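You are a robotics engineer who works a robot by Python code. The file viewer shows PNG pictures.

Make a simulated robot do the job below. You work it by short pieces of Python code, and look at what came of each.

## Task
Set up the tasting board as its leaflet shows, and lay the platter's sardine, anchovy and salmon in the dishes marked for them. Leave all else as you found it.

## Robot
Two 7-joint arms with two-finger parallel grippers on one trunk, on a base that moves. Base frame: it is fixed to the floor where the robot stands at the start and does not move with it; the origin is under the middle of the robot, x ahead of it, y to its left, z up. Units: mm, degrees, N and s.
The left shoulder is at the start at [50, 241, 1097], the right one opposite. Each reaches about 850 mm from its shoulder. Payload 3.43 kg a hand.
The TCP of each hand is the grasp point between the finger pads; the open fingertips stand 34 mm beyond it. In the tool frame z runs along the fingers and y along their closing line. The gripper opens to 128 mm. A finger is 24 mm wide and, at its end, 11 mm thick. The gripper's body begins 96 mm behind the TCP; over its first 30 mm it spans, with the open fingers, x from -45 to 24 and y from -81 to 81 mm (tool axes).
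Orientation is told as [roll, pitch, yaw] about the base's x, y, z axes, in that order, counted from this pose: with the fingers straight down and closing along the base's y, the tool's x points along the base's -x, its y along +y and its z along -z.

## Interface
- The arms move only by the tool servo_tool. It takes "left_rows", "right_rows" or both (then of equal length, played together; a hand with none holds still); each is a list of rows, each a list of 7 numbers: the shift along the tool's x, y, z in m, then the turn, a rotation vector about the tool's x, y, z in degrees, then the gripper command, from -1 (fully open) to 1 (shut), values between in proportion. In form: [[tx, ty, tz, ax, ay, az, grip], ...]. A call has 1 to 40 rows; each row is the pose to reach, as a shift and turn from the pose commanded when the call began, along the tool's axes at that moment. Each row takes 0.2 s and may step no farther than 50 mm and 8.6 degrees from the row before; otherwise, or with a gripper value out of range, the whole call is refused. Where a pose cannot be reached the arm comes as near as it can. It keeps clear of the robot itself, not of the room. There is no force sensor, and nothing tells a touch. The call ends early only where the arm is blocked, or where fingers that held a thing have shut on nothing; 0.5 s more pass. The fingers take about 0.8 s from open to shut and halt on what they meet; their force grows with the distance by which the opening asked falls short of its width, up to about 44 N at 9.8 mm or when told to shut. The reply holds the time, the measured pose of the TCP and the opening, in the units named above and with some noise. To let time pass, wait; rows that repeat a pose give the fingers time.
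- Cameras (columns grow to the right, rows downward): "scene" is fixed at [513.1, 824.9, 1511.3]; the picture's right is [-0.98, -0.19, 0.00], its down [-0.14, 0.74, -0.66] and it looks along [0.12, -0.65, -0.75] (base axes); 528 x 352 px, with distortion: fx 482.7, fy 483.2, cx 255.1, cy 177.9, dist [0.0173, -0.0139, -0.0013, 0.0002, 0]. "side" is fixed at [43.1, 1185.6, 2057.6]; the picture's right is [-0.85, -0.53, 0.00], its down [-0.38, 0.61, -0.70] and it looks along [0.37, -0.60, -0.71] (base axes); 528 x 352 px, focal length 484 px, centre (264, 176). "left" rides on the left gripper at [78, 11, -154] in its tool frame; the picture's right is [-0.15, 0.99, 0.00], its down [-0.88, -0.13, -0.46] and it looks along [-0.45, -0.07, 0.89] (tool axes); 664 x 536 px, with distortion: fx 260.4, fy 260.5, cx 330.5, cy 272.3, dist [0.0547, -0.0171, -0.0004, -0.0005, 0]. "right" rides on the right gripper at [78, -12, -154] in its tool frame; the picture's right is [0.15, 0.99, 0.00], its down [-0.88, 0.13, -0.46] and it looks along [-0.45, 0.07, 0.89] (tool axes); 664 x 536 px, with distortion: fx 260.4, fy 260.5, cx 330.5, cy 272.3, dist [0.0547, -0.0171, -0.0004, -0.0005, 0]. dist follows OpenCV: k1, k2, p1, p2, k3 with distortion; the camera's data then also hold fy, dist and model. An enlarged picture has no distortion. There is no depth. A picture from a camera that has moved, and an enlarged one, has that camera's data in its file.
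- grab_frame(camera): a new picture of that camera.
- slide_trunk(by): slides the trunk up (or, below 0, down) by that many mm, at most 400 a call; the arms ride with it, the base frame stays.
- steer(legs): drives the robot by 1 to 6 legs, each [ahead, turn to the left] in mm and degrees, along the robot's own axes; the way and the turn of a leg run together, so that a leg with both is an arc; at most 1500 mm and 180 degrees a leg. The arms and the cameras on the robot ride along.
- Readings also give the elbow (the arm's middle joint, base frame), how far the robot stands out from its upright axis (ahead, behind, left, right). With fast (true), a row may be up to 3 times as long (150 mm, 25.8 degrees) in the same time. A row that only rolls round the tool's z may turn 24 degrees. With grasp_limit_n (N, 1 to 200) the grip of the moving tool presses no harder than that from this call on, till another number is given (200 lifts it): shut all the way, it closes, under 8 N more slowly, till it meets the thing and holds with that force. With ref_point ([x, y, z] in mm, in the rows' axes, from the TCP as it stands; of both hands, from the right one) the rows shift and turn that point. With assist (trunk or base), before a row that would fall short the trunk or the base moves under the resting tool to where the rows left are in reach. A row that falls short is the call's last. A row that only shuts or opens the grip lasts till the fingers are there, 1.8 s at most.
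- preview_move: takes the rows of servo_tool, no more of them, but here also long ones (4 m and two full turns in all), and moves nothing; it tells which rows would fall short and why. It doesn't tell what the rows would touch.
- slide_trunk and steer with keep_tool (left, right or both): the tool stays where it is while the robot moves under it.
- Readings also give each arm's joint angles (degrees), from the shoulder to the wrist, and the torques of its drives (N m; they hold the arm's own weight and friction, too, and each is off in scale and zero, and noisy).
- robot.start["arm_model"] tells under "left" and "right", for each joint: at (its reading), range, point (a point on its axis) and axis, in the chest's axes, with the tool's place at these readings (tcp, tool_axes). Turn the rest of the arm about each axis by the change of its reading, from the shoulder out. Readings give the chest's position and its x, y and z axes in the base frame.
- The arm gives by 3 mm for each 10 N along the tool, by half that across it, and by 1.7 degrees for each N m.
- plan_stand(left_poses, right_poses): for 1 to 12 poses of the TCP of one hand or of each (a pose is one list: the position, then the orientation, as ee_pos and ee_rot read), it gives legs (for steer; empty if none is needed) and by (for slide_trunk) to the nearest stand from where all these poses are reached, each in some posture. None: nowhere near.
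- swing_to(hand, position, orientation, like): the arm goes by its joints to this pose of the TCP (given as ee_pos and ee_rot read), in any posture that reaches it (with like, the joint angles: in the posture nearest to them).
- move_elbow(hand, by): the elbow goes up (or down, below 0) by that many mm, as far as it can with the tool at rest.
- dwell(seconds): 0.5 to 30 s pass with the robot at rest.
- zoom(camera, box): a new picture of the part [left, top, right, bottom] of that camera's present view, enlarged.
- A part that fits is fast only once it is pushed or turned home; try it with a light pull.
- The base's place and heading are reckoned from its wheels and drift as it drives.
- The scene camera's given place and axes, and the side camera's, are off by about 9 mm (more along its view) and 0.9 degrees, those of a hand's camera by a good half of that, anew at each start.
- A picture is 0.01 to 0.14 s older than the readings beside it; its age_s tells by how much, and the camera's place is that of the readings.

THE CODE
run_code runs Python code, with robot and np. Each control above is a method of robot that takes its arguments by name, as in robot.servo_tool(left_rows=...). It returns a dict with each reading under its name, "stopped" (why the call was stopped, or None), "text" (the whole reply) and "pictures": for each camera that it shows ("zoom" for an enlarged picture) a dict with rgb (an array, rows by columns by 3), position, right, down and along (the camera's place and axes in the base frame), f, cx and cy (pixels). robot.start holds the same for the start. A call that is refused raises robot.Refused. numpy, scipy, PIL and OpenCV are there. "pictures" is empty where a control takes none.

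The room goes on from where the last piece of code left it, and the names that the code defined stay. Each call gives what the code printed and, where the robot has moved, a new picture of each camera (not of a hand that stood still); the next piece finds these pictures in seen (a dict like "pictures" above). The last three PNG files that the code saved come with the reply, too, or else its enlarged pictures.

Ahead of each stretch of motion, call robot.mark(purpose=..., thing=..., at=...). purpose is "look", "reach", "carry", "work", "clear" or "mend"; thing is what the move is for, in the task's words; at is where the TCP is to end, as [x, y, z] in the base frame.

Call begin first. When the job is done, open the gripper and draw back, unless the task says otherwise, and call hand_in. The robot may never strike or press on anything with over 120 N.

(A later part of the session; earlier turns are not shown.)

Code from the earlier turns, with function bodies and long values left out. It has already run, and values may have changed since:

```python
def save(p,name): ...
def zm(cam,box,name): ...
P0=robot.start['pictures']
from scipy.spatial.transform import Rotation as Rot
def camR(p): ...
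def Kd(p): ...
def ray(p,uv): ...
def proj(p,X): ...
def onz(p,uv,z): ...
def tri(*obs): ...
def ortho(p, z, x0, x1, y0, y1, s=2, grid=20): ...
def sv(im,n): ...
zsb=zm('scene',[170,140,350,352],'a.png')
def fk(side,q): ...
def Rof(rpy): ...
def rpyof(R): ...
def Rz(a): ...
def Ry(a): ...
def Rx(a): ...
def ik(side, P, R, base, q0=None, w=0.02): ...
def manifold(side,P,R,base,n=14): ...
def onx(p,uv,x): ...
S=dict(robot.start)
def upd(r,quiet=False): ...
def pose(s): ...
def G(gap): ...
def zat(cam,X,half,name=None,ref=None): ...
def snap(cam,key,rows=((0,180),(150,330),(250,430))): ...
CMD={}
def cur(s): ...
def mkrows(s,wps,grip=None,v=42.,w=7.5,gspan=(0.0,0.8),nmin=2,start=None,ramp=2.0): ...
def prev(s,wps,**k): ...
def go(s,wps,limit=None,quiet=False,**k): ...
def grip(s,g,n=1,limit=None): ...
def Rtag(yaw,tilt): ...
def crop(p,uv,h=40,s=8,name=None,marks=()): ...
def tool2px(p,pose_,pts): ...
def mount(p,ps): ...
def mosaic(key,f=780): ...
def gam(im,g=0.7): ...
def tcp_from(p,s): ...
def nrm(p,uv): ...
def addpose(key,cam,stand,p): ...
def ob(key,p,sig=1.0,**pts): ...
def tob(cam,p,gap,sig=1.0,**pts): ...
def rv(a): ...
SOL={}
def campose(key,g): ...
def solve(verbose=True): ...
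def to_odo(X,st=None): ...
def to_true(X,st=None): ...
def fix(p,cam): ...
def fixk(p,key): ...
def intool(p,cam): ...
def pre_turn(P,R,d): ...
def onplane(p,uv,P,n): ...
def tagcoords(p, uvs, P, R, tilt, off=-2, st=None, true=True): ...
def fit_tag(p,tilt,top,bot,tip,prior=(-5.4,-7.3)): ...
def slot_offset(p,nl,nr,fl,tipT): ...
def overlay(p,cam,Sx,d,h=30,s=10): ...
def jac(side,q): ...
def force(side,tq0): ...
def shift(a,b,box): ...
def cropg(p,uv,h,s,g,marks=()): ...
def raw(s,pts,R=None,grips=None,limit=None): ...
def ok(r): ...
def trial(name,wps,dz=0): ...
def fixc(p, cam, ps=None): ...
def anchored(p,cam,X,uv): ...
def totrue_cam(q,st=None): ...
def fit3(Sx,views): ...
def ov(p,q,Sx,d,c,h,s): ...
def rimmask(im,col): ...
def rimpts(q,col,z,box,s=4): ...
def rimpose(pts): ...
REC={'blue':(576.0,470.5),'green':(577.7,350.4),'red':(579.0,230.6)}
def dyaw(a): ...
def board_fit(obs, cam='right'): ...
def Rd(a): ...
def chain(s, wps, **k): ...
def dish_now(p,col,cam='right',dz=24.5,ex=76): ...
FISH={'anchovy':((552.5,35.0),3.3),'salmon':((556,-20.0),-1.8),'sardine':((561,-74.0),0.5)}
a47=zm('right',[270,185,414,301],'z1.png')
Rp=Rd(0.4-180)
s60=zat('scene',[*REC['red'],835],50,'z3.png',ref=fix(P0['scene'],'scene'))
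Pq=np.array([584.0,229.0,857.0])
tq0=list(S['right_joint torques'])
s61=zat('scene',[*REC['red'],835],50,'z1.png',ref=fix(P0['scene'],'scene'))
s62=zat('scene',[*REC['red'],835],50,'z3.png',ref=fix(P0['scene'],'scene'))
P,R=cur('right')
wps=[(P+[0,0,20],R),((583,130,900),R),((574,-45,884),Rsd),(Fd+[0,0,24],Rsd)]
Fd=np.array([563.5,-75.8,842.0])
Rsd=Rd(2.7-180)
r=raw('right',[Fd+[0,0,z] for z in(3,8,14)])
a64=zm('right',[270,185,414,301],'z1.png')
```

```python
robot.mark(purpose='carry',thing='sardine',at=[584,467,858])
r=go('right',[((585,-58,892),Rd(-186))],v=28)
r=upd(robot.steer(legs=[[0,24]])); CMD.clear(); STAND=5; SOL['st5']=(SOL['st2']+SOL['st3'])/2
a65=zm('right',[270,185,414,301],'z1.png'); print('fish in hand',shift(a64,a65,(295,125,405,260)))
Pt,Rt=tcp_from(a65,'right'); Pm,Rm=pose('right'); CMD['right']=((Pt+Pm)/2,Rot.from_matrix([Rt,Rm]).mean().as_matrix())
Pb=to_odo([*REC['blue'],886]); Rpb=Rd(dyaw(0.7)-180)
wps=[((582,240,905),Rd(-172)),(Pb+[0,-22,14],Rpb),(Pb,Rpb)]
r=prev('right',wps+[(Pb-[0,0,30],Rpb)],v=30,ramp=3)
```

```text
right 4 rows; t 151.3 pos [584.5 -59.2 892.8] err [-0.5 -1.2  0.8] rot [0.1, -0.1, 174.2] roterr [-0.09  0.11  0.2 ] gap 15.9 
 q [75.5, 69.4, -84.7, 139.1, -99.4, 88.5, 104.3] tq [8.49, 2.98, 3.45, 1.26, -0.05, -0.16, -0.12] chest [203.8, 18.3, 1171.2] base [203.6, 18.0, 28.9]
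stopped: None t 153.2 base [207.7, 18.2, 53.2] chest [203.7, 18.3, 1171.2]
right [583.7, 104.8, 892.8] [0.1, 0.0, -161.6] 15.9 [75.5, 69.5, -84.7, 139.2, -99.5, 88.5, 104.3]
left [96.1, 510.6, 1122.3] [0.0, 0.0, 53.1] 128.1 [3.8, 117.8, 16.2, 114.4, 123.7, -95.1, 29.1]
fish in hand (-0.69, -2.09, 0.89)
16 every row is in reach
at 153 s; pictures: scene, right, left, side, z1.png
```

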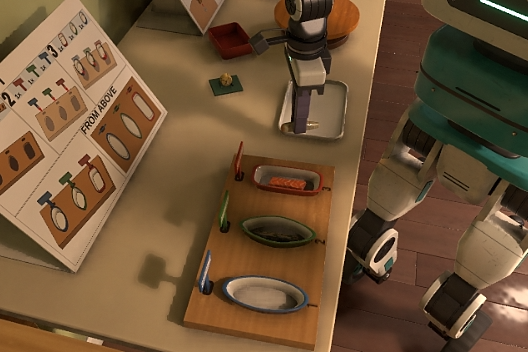

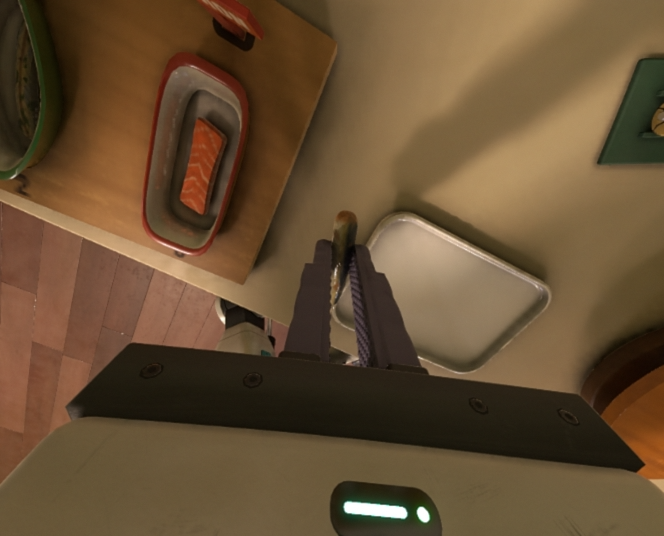

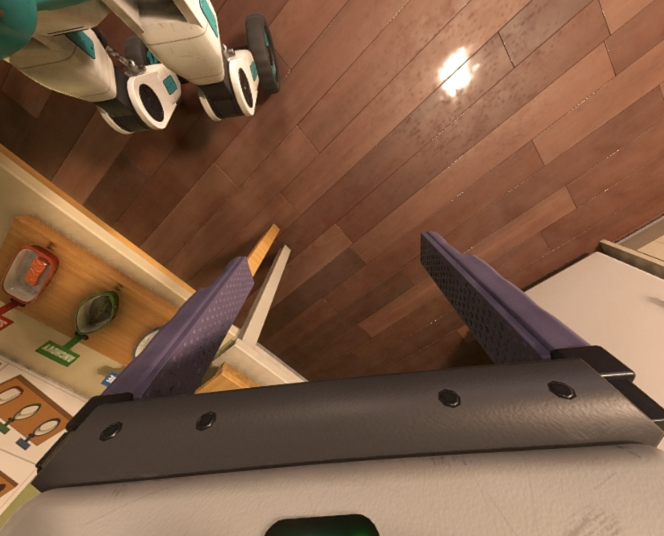

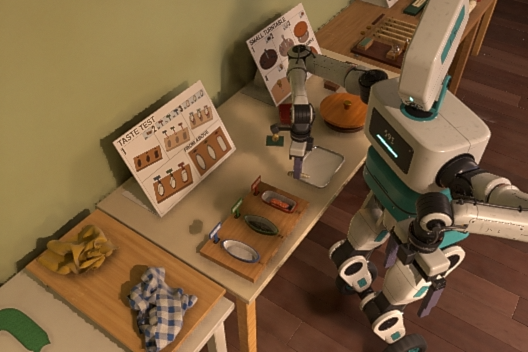

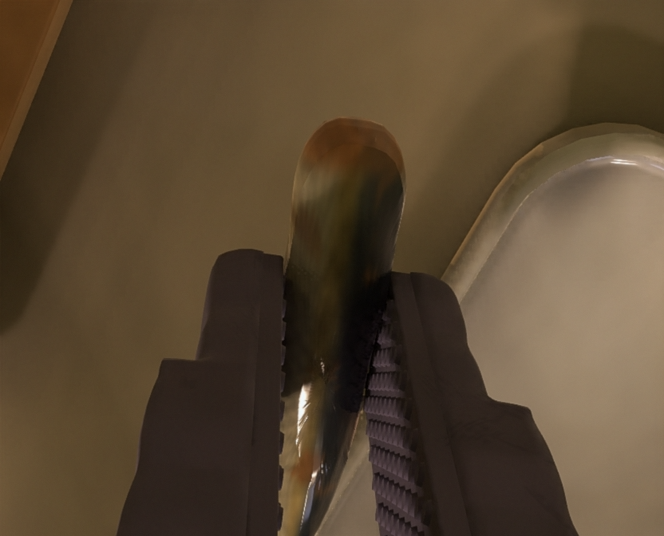

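```python
robot.mark(purpose='carry',thing='sardine',at=(Pb-[0,0,28]).tolist())
r=go('right',wps,v=30,ramp=3)
a66=zm('right',[225,130,455,355],'z1.png'); print(tcp_from(a66,'right')[0],cur('right')[0])
sv(gam(ortho(fixc(a66,'right'),840.5,505,660,425,505,s=6,grid=10),0.7),'z2.png')
s66=zat('scene',[*REC['blue'],835],56,'z3.png',ref=fix(P0['scene'],'scene'))
```

```text
right 15 rows; t 156.8 pos [584.2 465.9 887.1] err [-0.28  0.32  1.1 ] rot [0.0, 0.0, 179.9] roterr [ 0.    0.   -0.05] gap 15.9 
 q [82.4, 1.5, -84.1, 46.0, -99.4, 88.9, 97.3] tq [18.49, 0.08, 3.68, 0.96, -0.03, -0.12, -0.01] chest [205.0, 18.3, 1171.1] base [207.7, 18.2, 53.2]
[582.3  465.93 886.4 ] [584.48 465.58 886.  ]
at 157 s; pictures: scene, right, side, z1.png, z2.png, z3.png
```

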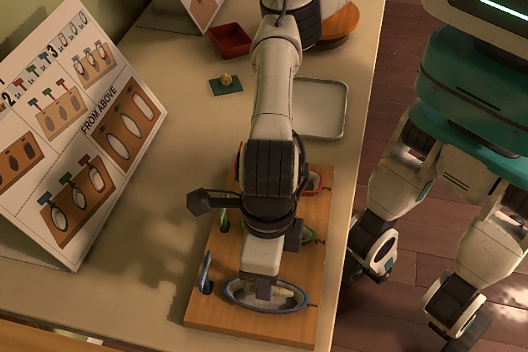

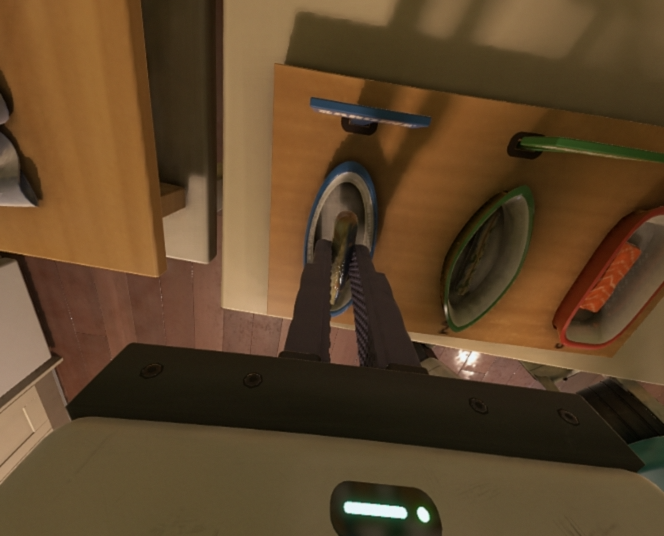

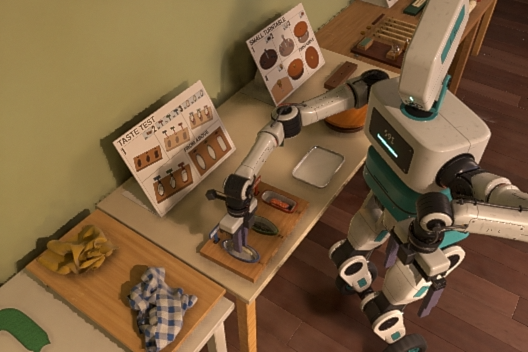

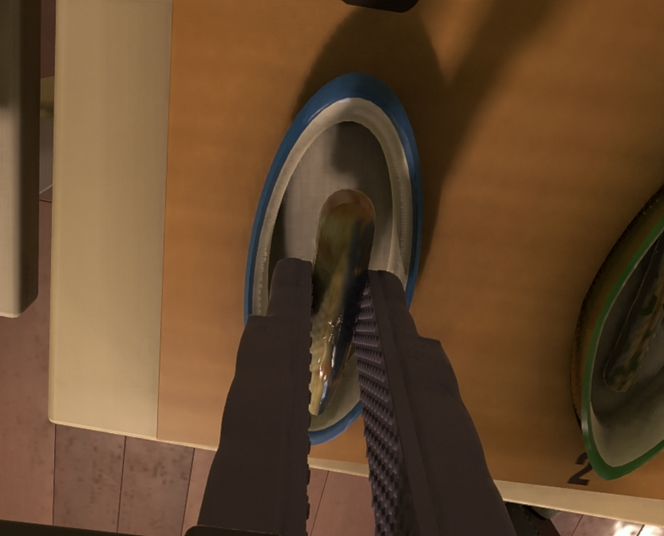

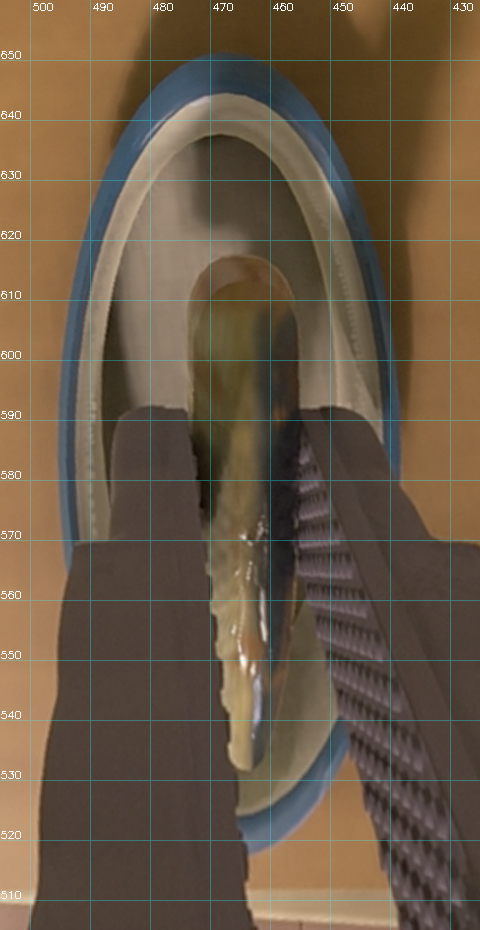

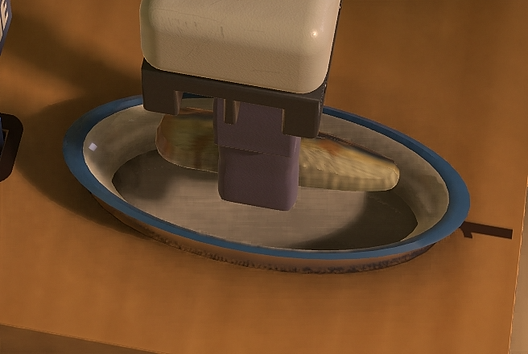

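```python
Pb=np.array([584.3,466.8,858.0]); tq0=list(S['right_joint torques'])
robot.mark(purpose='carry',thing='sardine',at=Pb.tolist())
r=go('right',[(Pb+[0,0,19],Rpb),(Pb,Rpb)],v=12); print('F',force('right',tq0))
robot.mark(purpose='clear',thing='sardine',at=(Pb+[0,0,40]).tolist())
r=grip('right',G(19.0))
s67=zat('scene',[*REC['blue'],835],56,'z1.png',ref=fix(P0['scene'],'scene'))
r=raw('right',[Pb+[0,0,z] for z in(2,5,9)])
a68=zm('right',[255,140,430,340],'z2.png')
s68=zat('scene',[*REC['blue'],835],56,'z3.png',ref=fix(P0['scene'],'scene'))
print([shift(s66,s68,b) for b in((55,120,110,200),(420,160,475,240))],shift(s67,s68,(330,200,400,235)))
```

```text
right 4 rows; t 157.9 pos [583.4 468.2 858.6] err [-0.9  1.4  0.6] rot [0.0, 0.0, 180.0] roterr [0.   0.   0.05] gap 15.9 
 q [80.0, 0.4, -85.1, 43.8, -100.4, 86.1, 96.4] tq [19.23, 0.65, 2.95, 1.46, -0.18, -0.12, 0.03] chest [205.0, 18.3, 1171.1] base [207.7, 18.2, 53.2]
F [ 0.59 -0.94  1.18]
right gap 18.8 pos [583.6, 468.1, 858.4] [0.0, 0.0, 180.0] stopped None tq [18.31, 0.8, 2.9, 1.47, -0.14, -0.21, 0.0]
right t 159.7 pos [582.7 467.3 867. ] err [-1.6  0.5  0. ] roterr [0.   0.   0.05] gap 18.8 tq [19.2, 1.01, 3.1, 1.41, -0.18, -0.08, 0.02]
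[(-0.05, 0.07, 0.76), (0.08, 0.75, 0.92)] (0.07, -0.2, 0.99)
at 160 s; pictures: scene, right, side, z1.png, z2.png, z3.png
```

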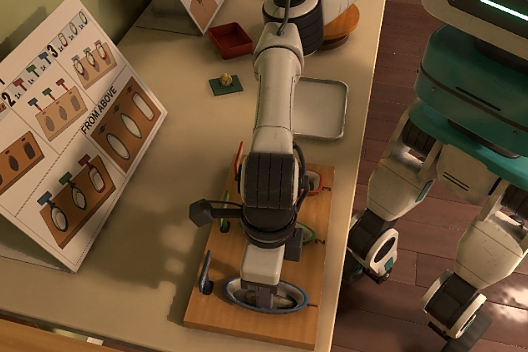

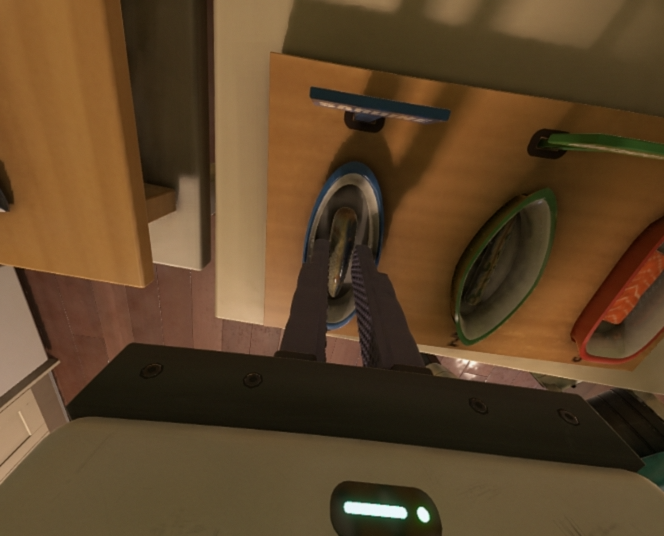

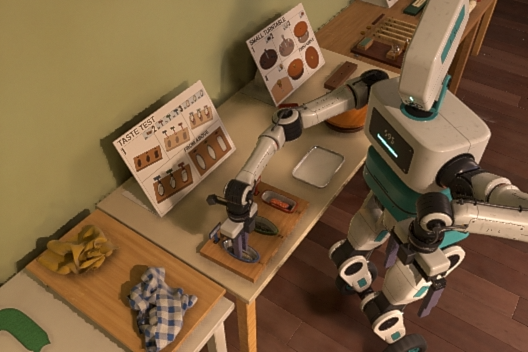

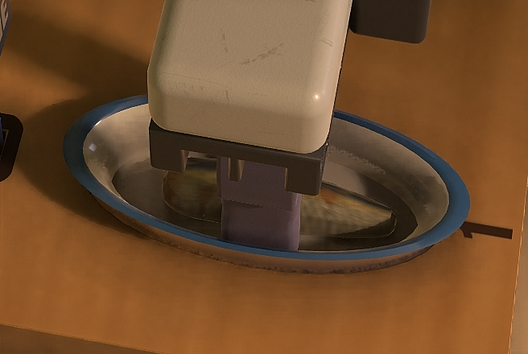

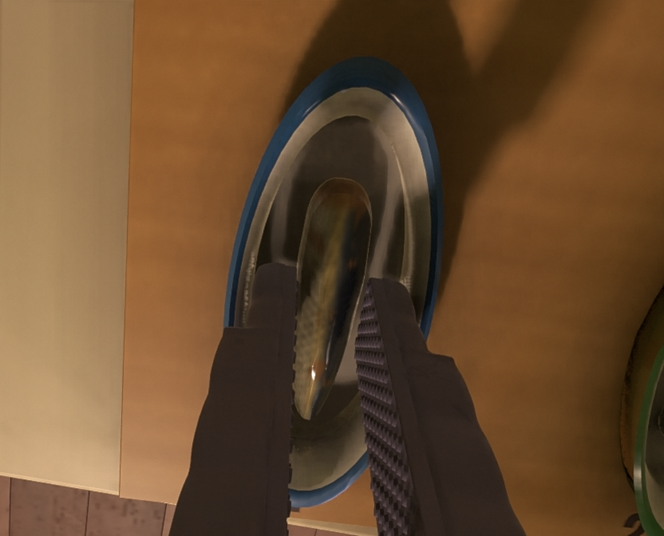

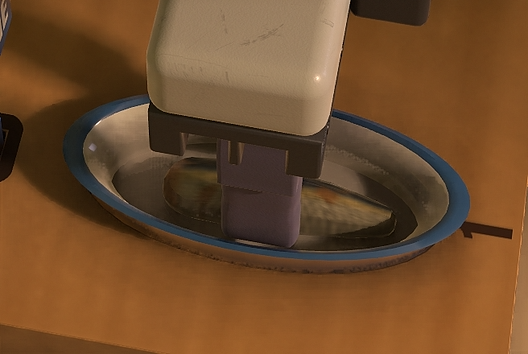

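```python
P,R=cur('right'); wps=[(P+[0,0,30],R),((580,420,975),R),((570,310,1040),R)]
r=prev('right',wps,grip=-1.0,gspan=(0.35,0.85))
if ok(r):
    robot.mark(purpose='clear',thing='tasting board',at=[570,310,1040])
    r=go('right',wps,grip=-1.0,gspan=(0.35,0.85),ramp=3)
    e1=zm('scene',[170,130,350,340],'z1.png')
    e2=zm('right',[165,120,480,330],'z2.png')
    e3=zm('side',[100,0,440,310],'z3.png')
```

```text
8 every row is in reach
right 9 rows; t 161.9 pos [ 570.6  310.2 1039.6] err [ 0.6  0.2 -0.4] rot [-0.1, 0.1, 179.8] roterr [ 0.1  -0.1  -0.15] gap 128.1 
 q [98.8, 30.7, -82.3, 97.1, -81.0, 101.1, 121.0] tq [14.95, 0.73, 4.55, -0.91, -0.08, -0.03, -0.07] chest [205.2, 17.1, 1169.4] base [207.7, 18.2, 53.2]
at 162 s; pictures: scene, right, side, z1.png, z2.png, z3.png
```

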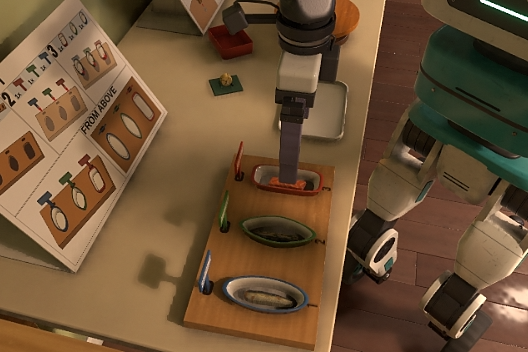

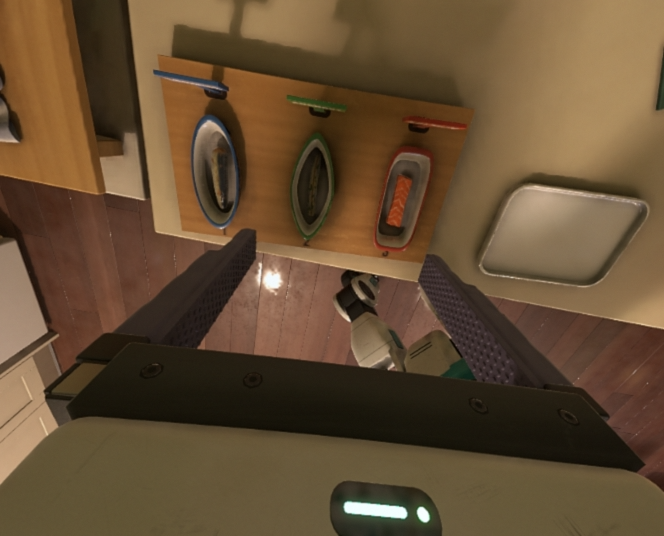

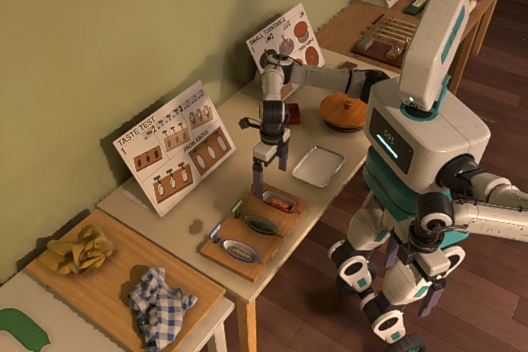

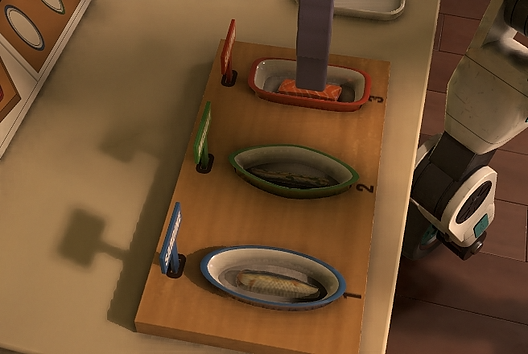

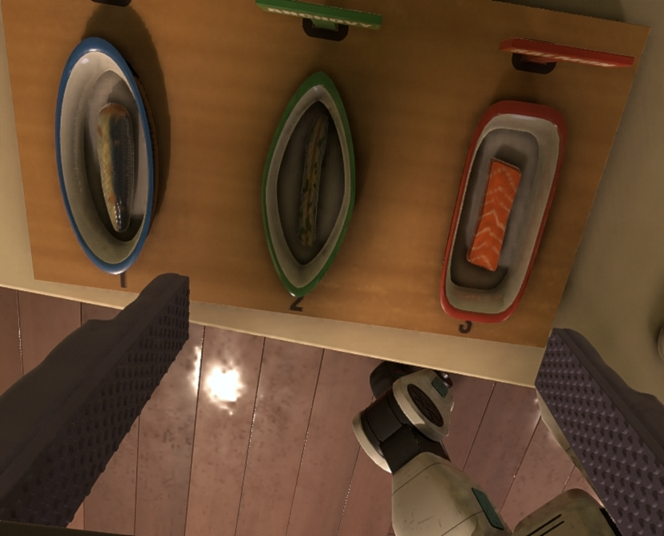

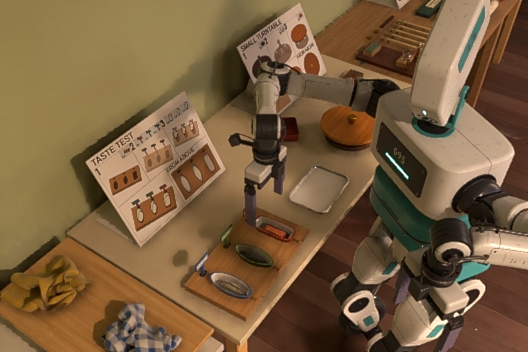

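```python
e4=zm('right',[245,128,385,245],'a.png'); q=fixc(e4,'right')
sv(gam(np.hstack([ortho(fixc(a47,'right',(np.array([556.74,32.48,854.]),Rd(2.9-180))),807,505,615,10,55,s=7,grid=10),ortho(q,823,530,640,324,369,s=7,grid=10)]),0.5),'z1.png')
q=fixc(e2,'right')
for col,y in(('blue',466),('green',347),('red',227)):
    print(col,rimpose(rimpts(q,col,840,(510,657,y-36,y+36))[0]),to_odo([*REC[col],840])[:2])
print('board shift',[shift(zsb,e1,b) for b in((125,280,175,325),(335,315,375,348))])
```

```text
blue (array([583.51, 468.47]), np.float64(0.3100747492789699), array([133.01,  56.82])) [584.48 465.58]
green (array([584.44, 346.45]), np.float64(0.09013172635079057), array([133.5 ,  56.76])) [584.61 345.47]
red (array([585.28, 227.25]), np.float64(0.6903848764437878), array([137.07,  58.98])) [584.35 225.66]
board shift [(-1.16, 19.72, 0.98), (23.05, -176.75, 0.92)]
at 162 s; pictures: a.png, z1.png
```

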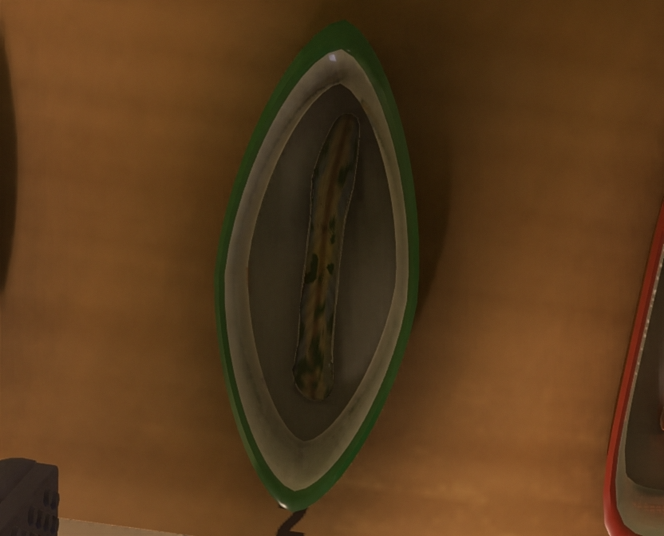

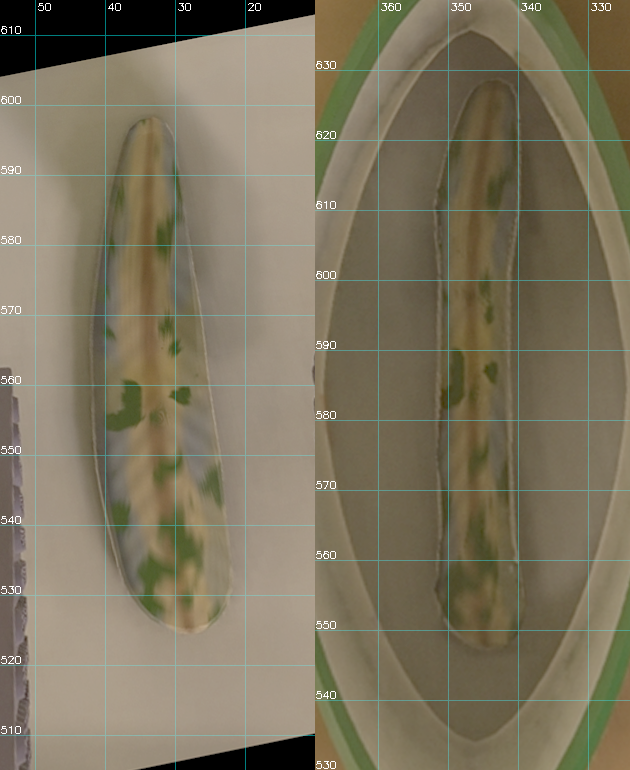

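```python
now=robot.grab_frame(camera='scene')['pictures']['scene']; nows=robot.grab_frame(camera='side')['pictures']['side']
for n,b in dict(board=(172,305,215,340),leaflet=(30,140,140,260),wheel=(202,66,250,102),platter=(325,100,352,145)).items(): print(n,shift(P0['scene'],now,b))
for n,b in dict(turntable=(325,98,358,130),leaflet2=(250,8,305,45)).items(): print(n,shift(P0['side'],nows,b))
```

```text
board (0.03, -0.05, 0.99)
leaflet (-0.01, -0.0, 0.95)
wheel (0.06, -0.07, 0.88)
platter (0.01, -0.1, 0.81)
turntable (-0.33, -0.09, 0.76)
leaflet2 (0.06, 0.03, 0.85)
at 162 s; pictures: none, as the robot has not moved
```

Request:
hand_in()

```text
Handed in.
```

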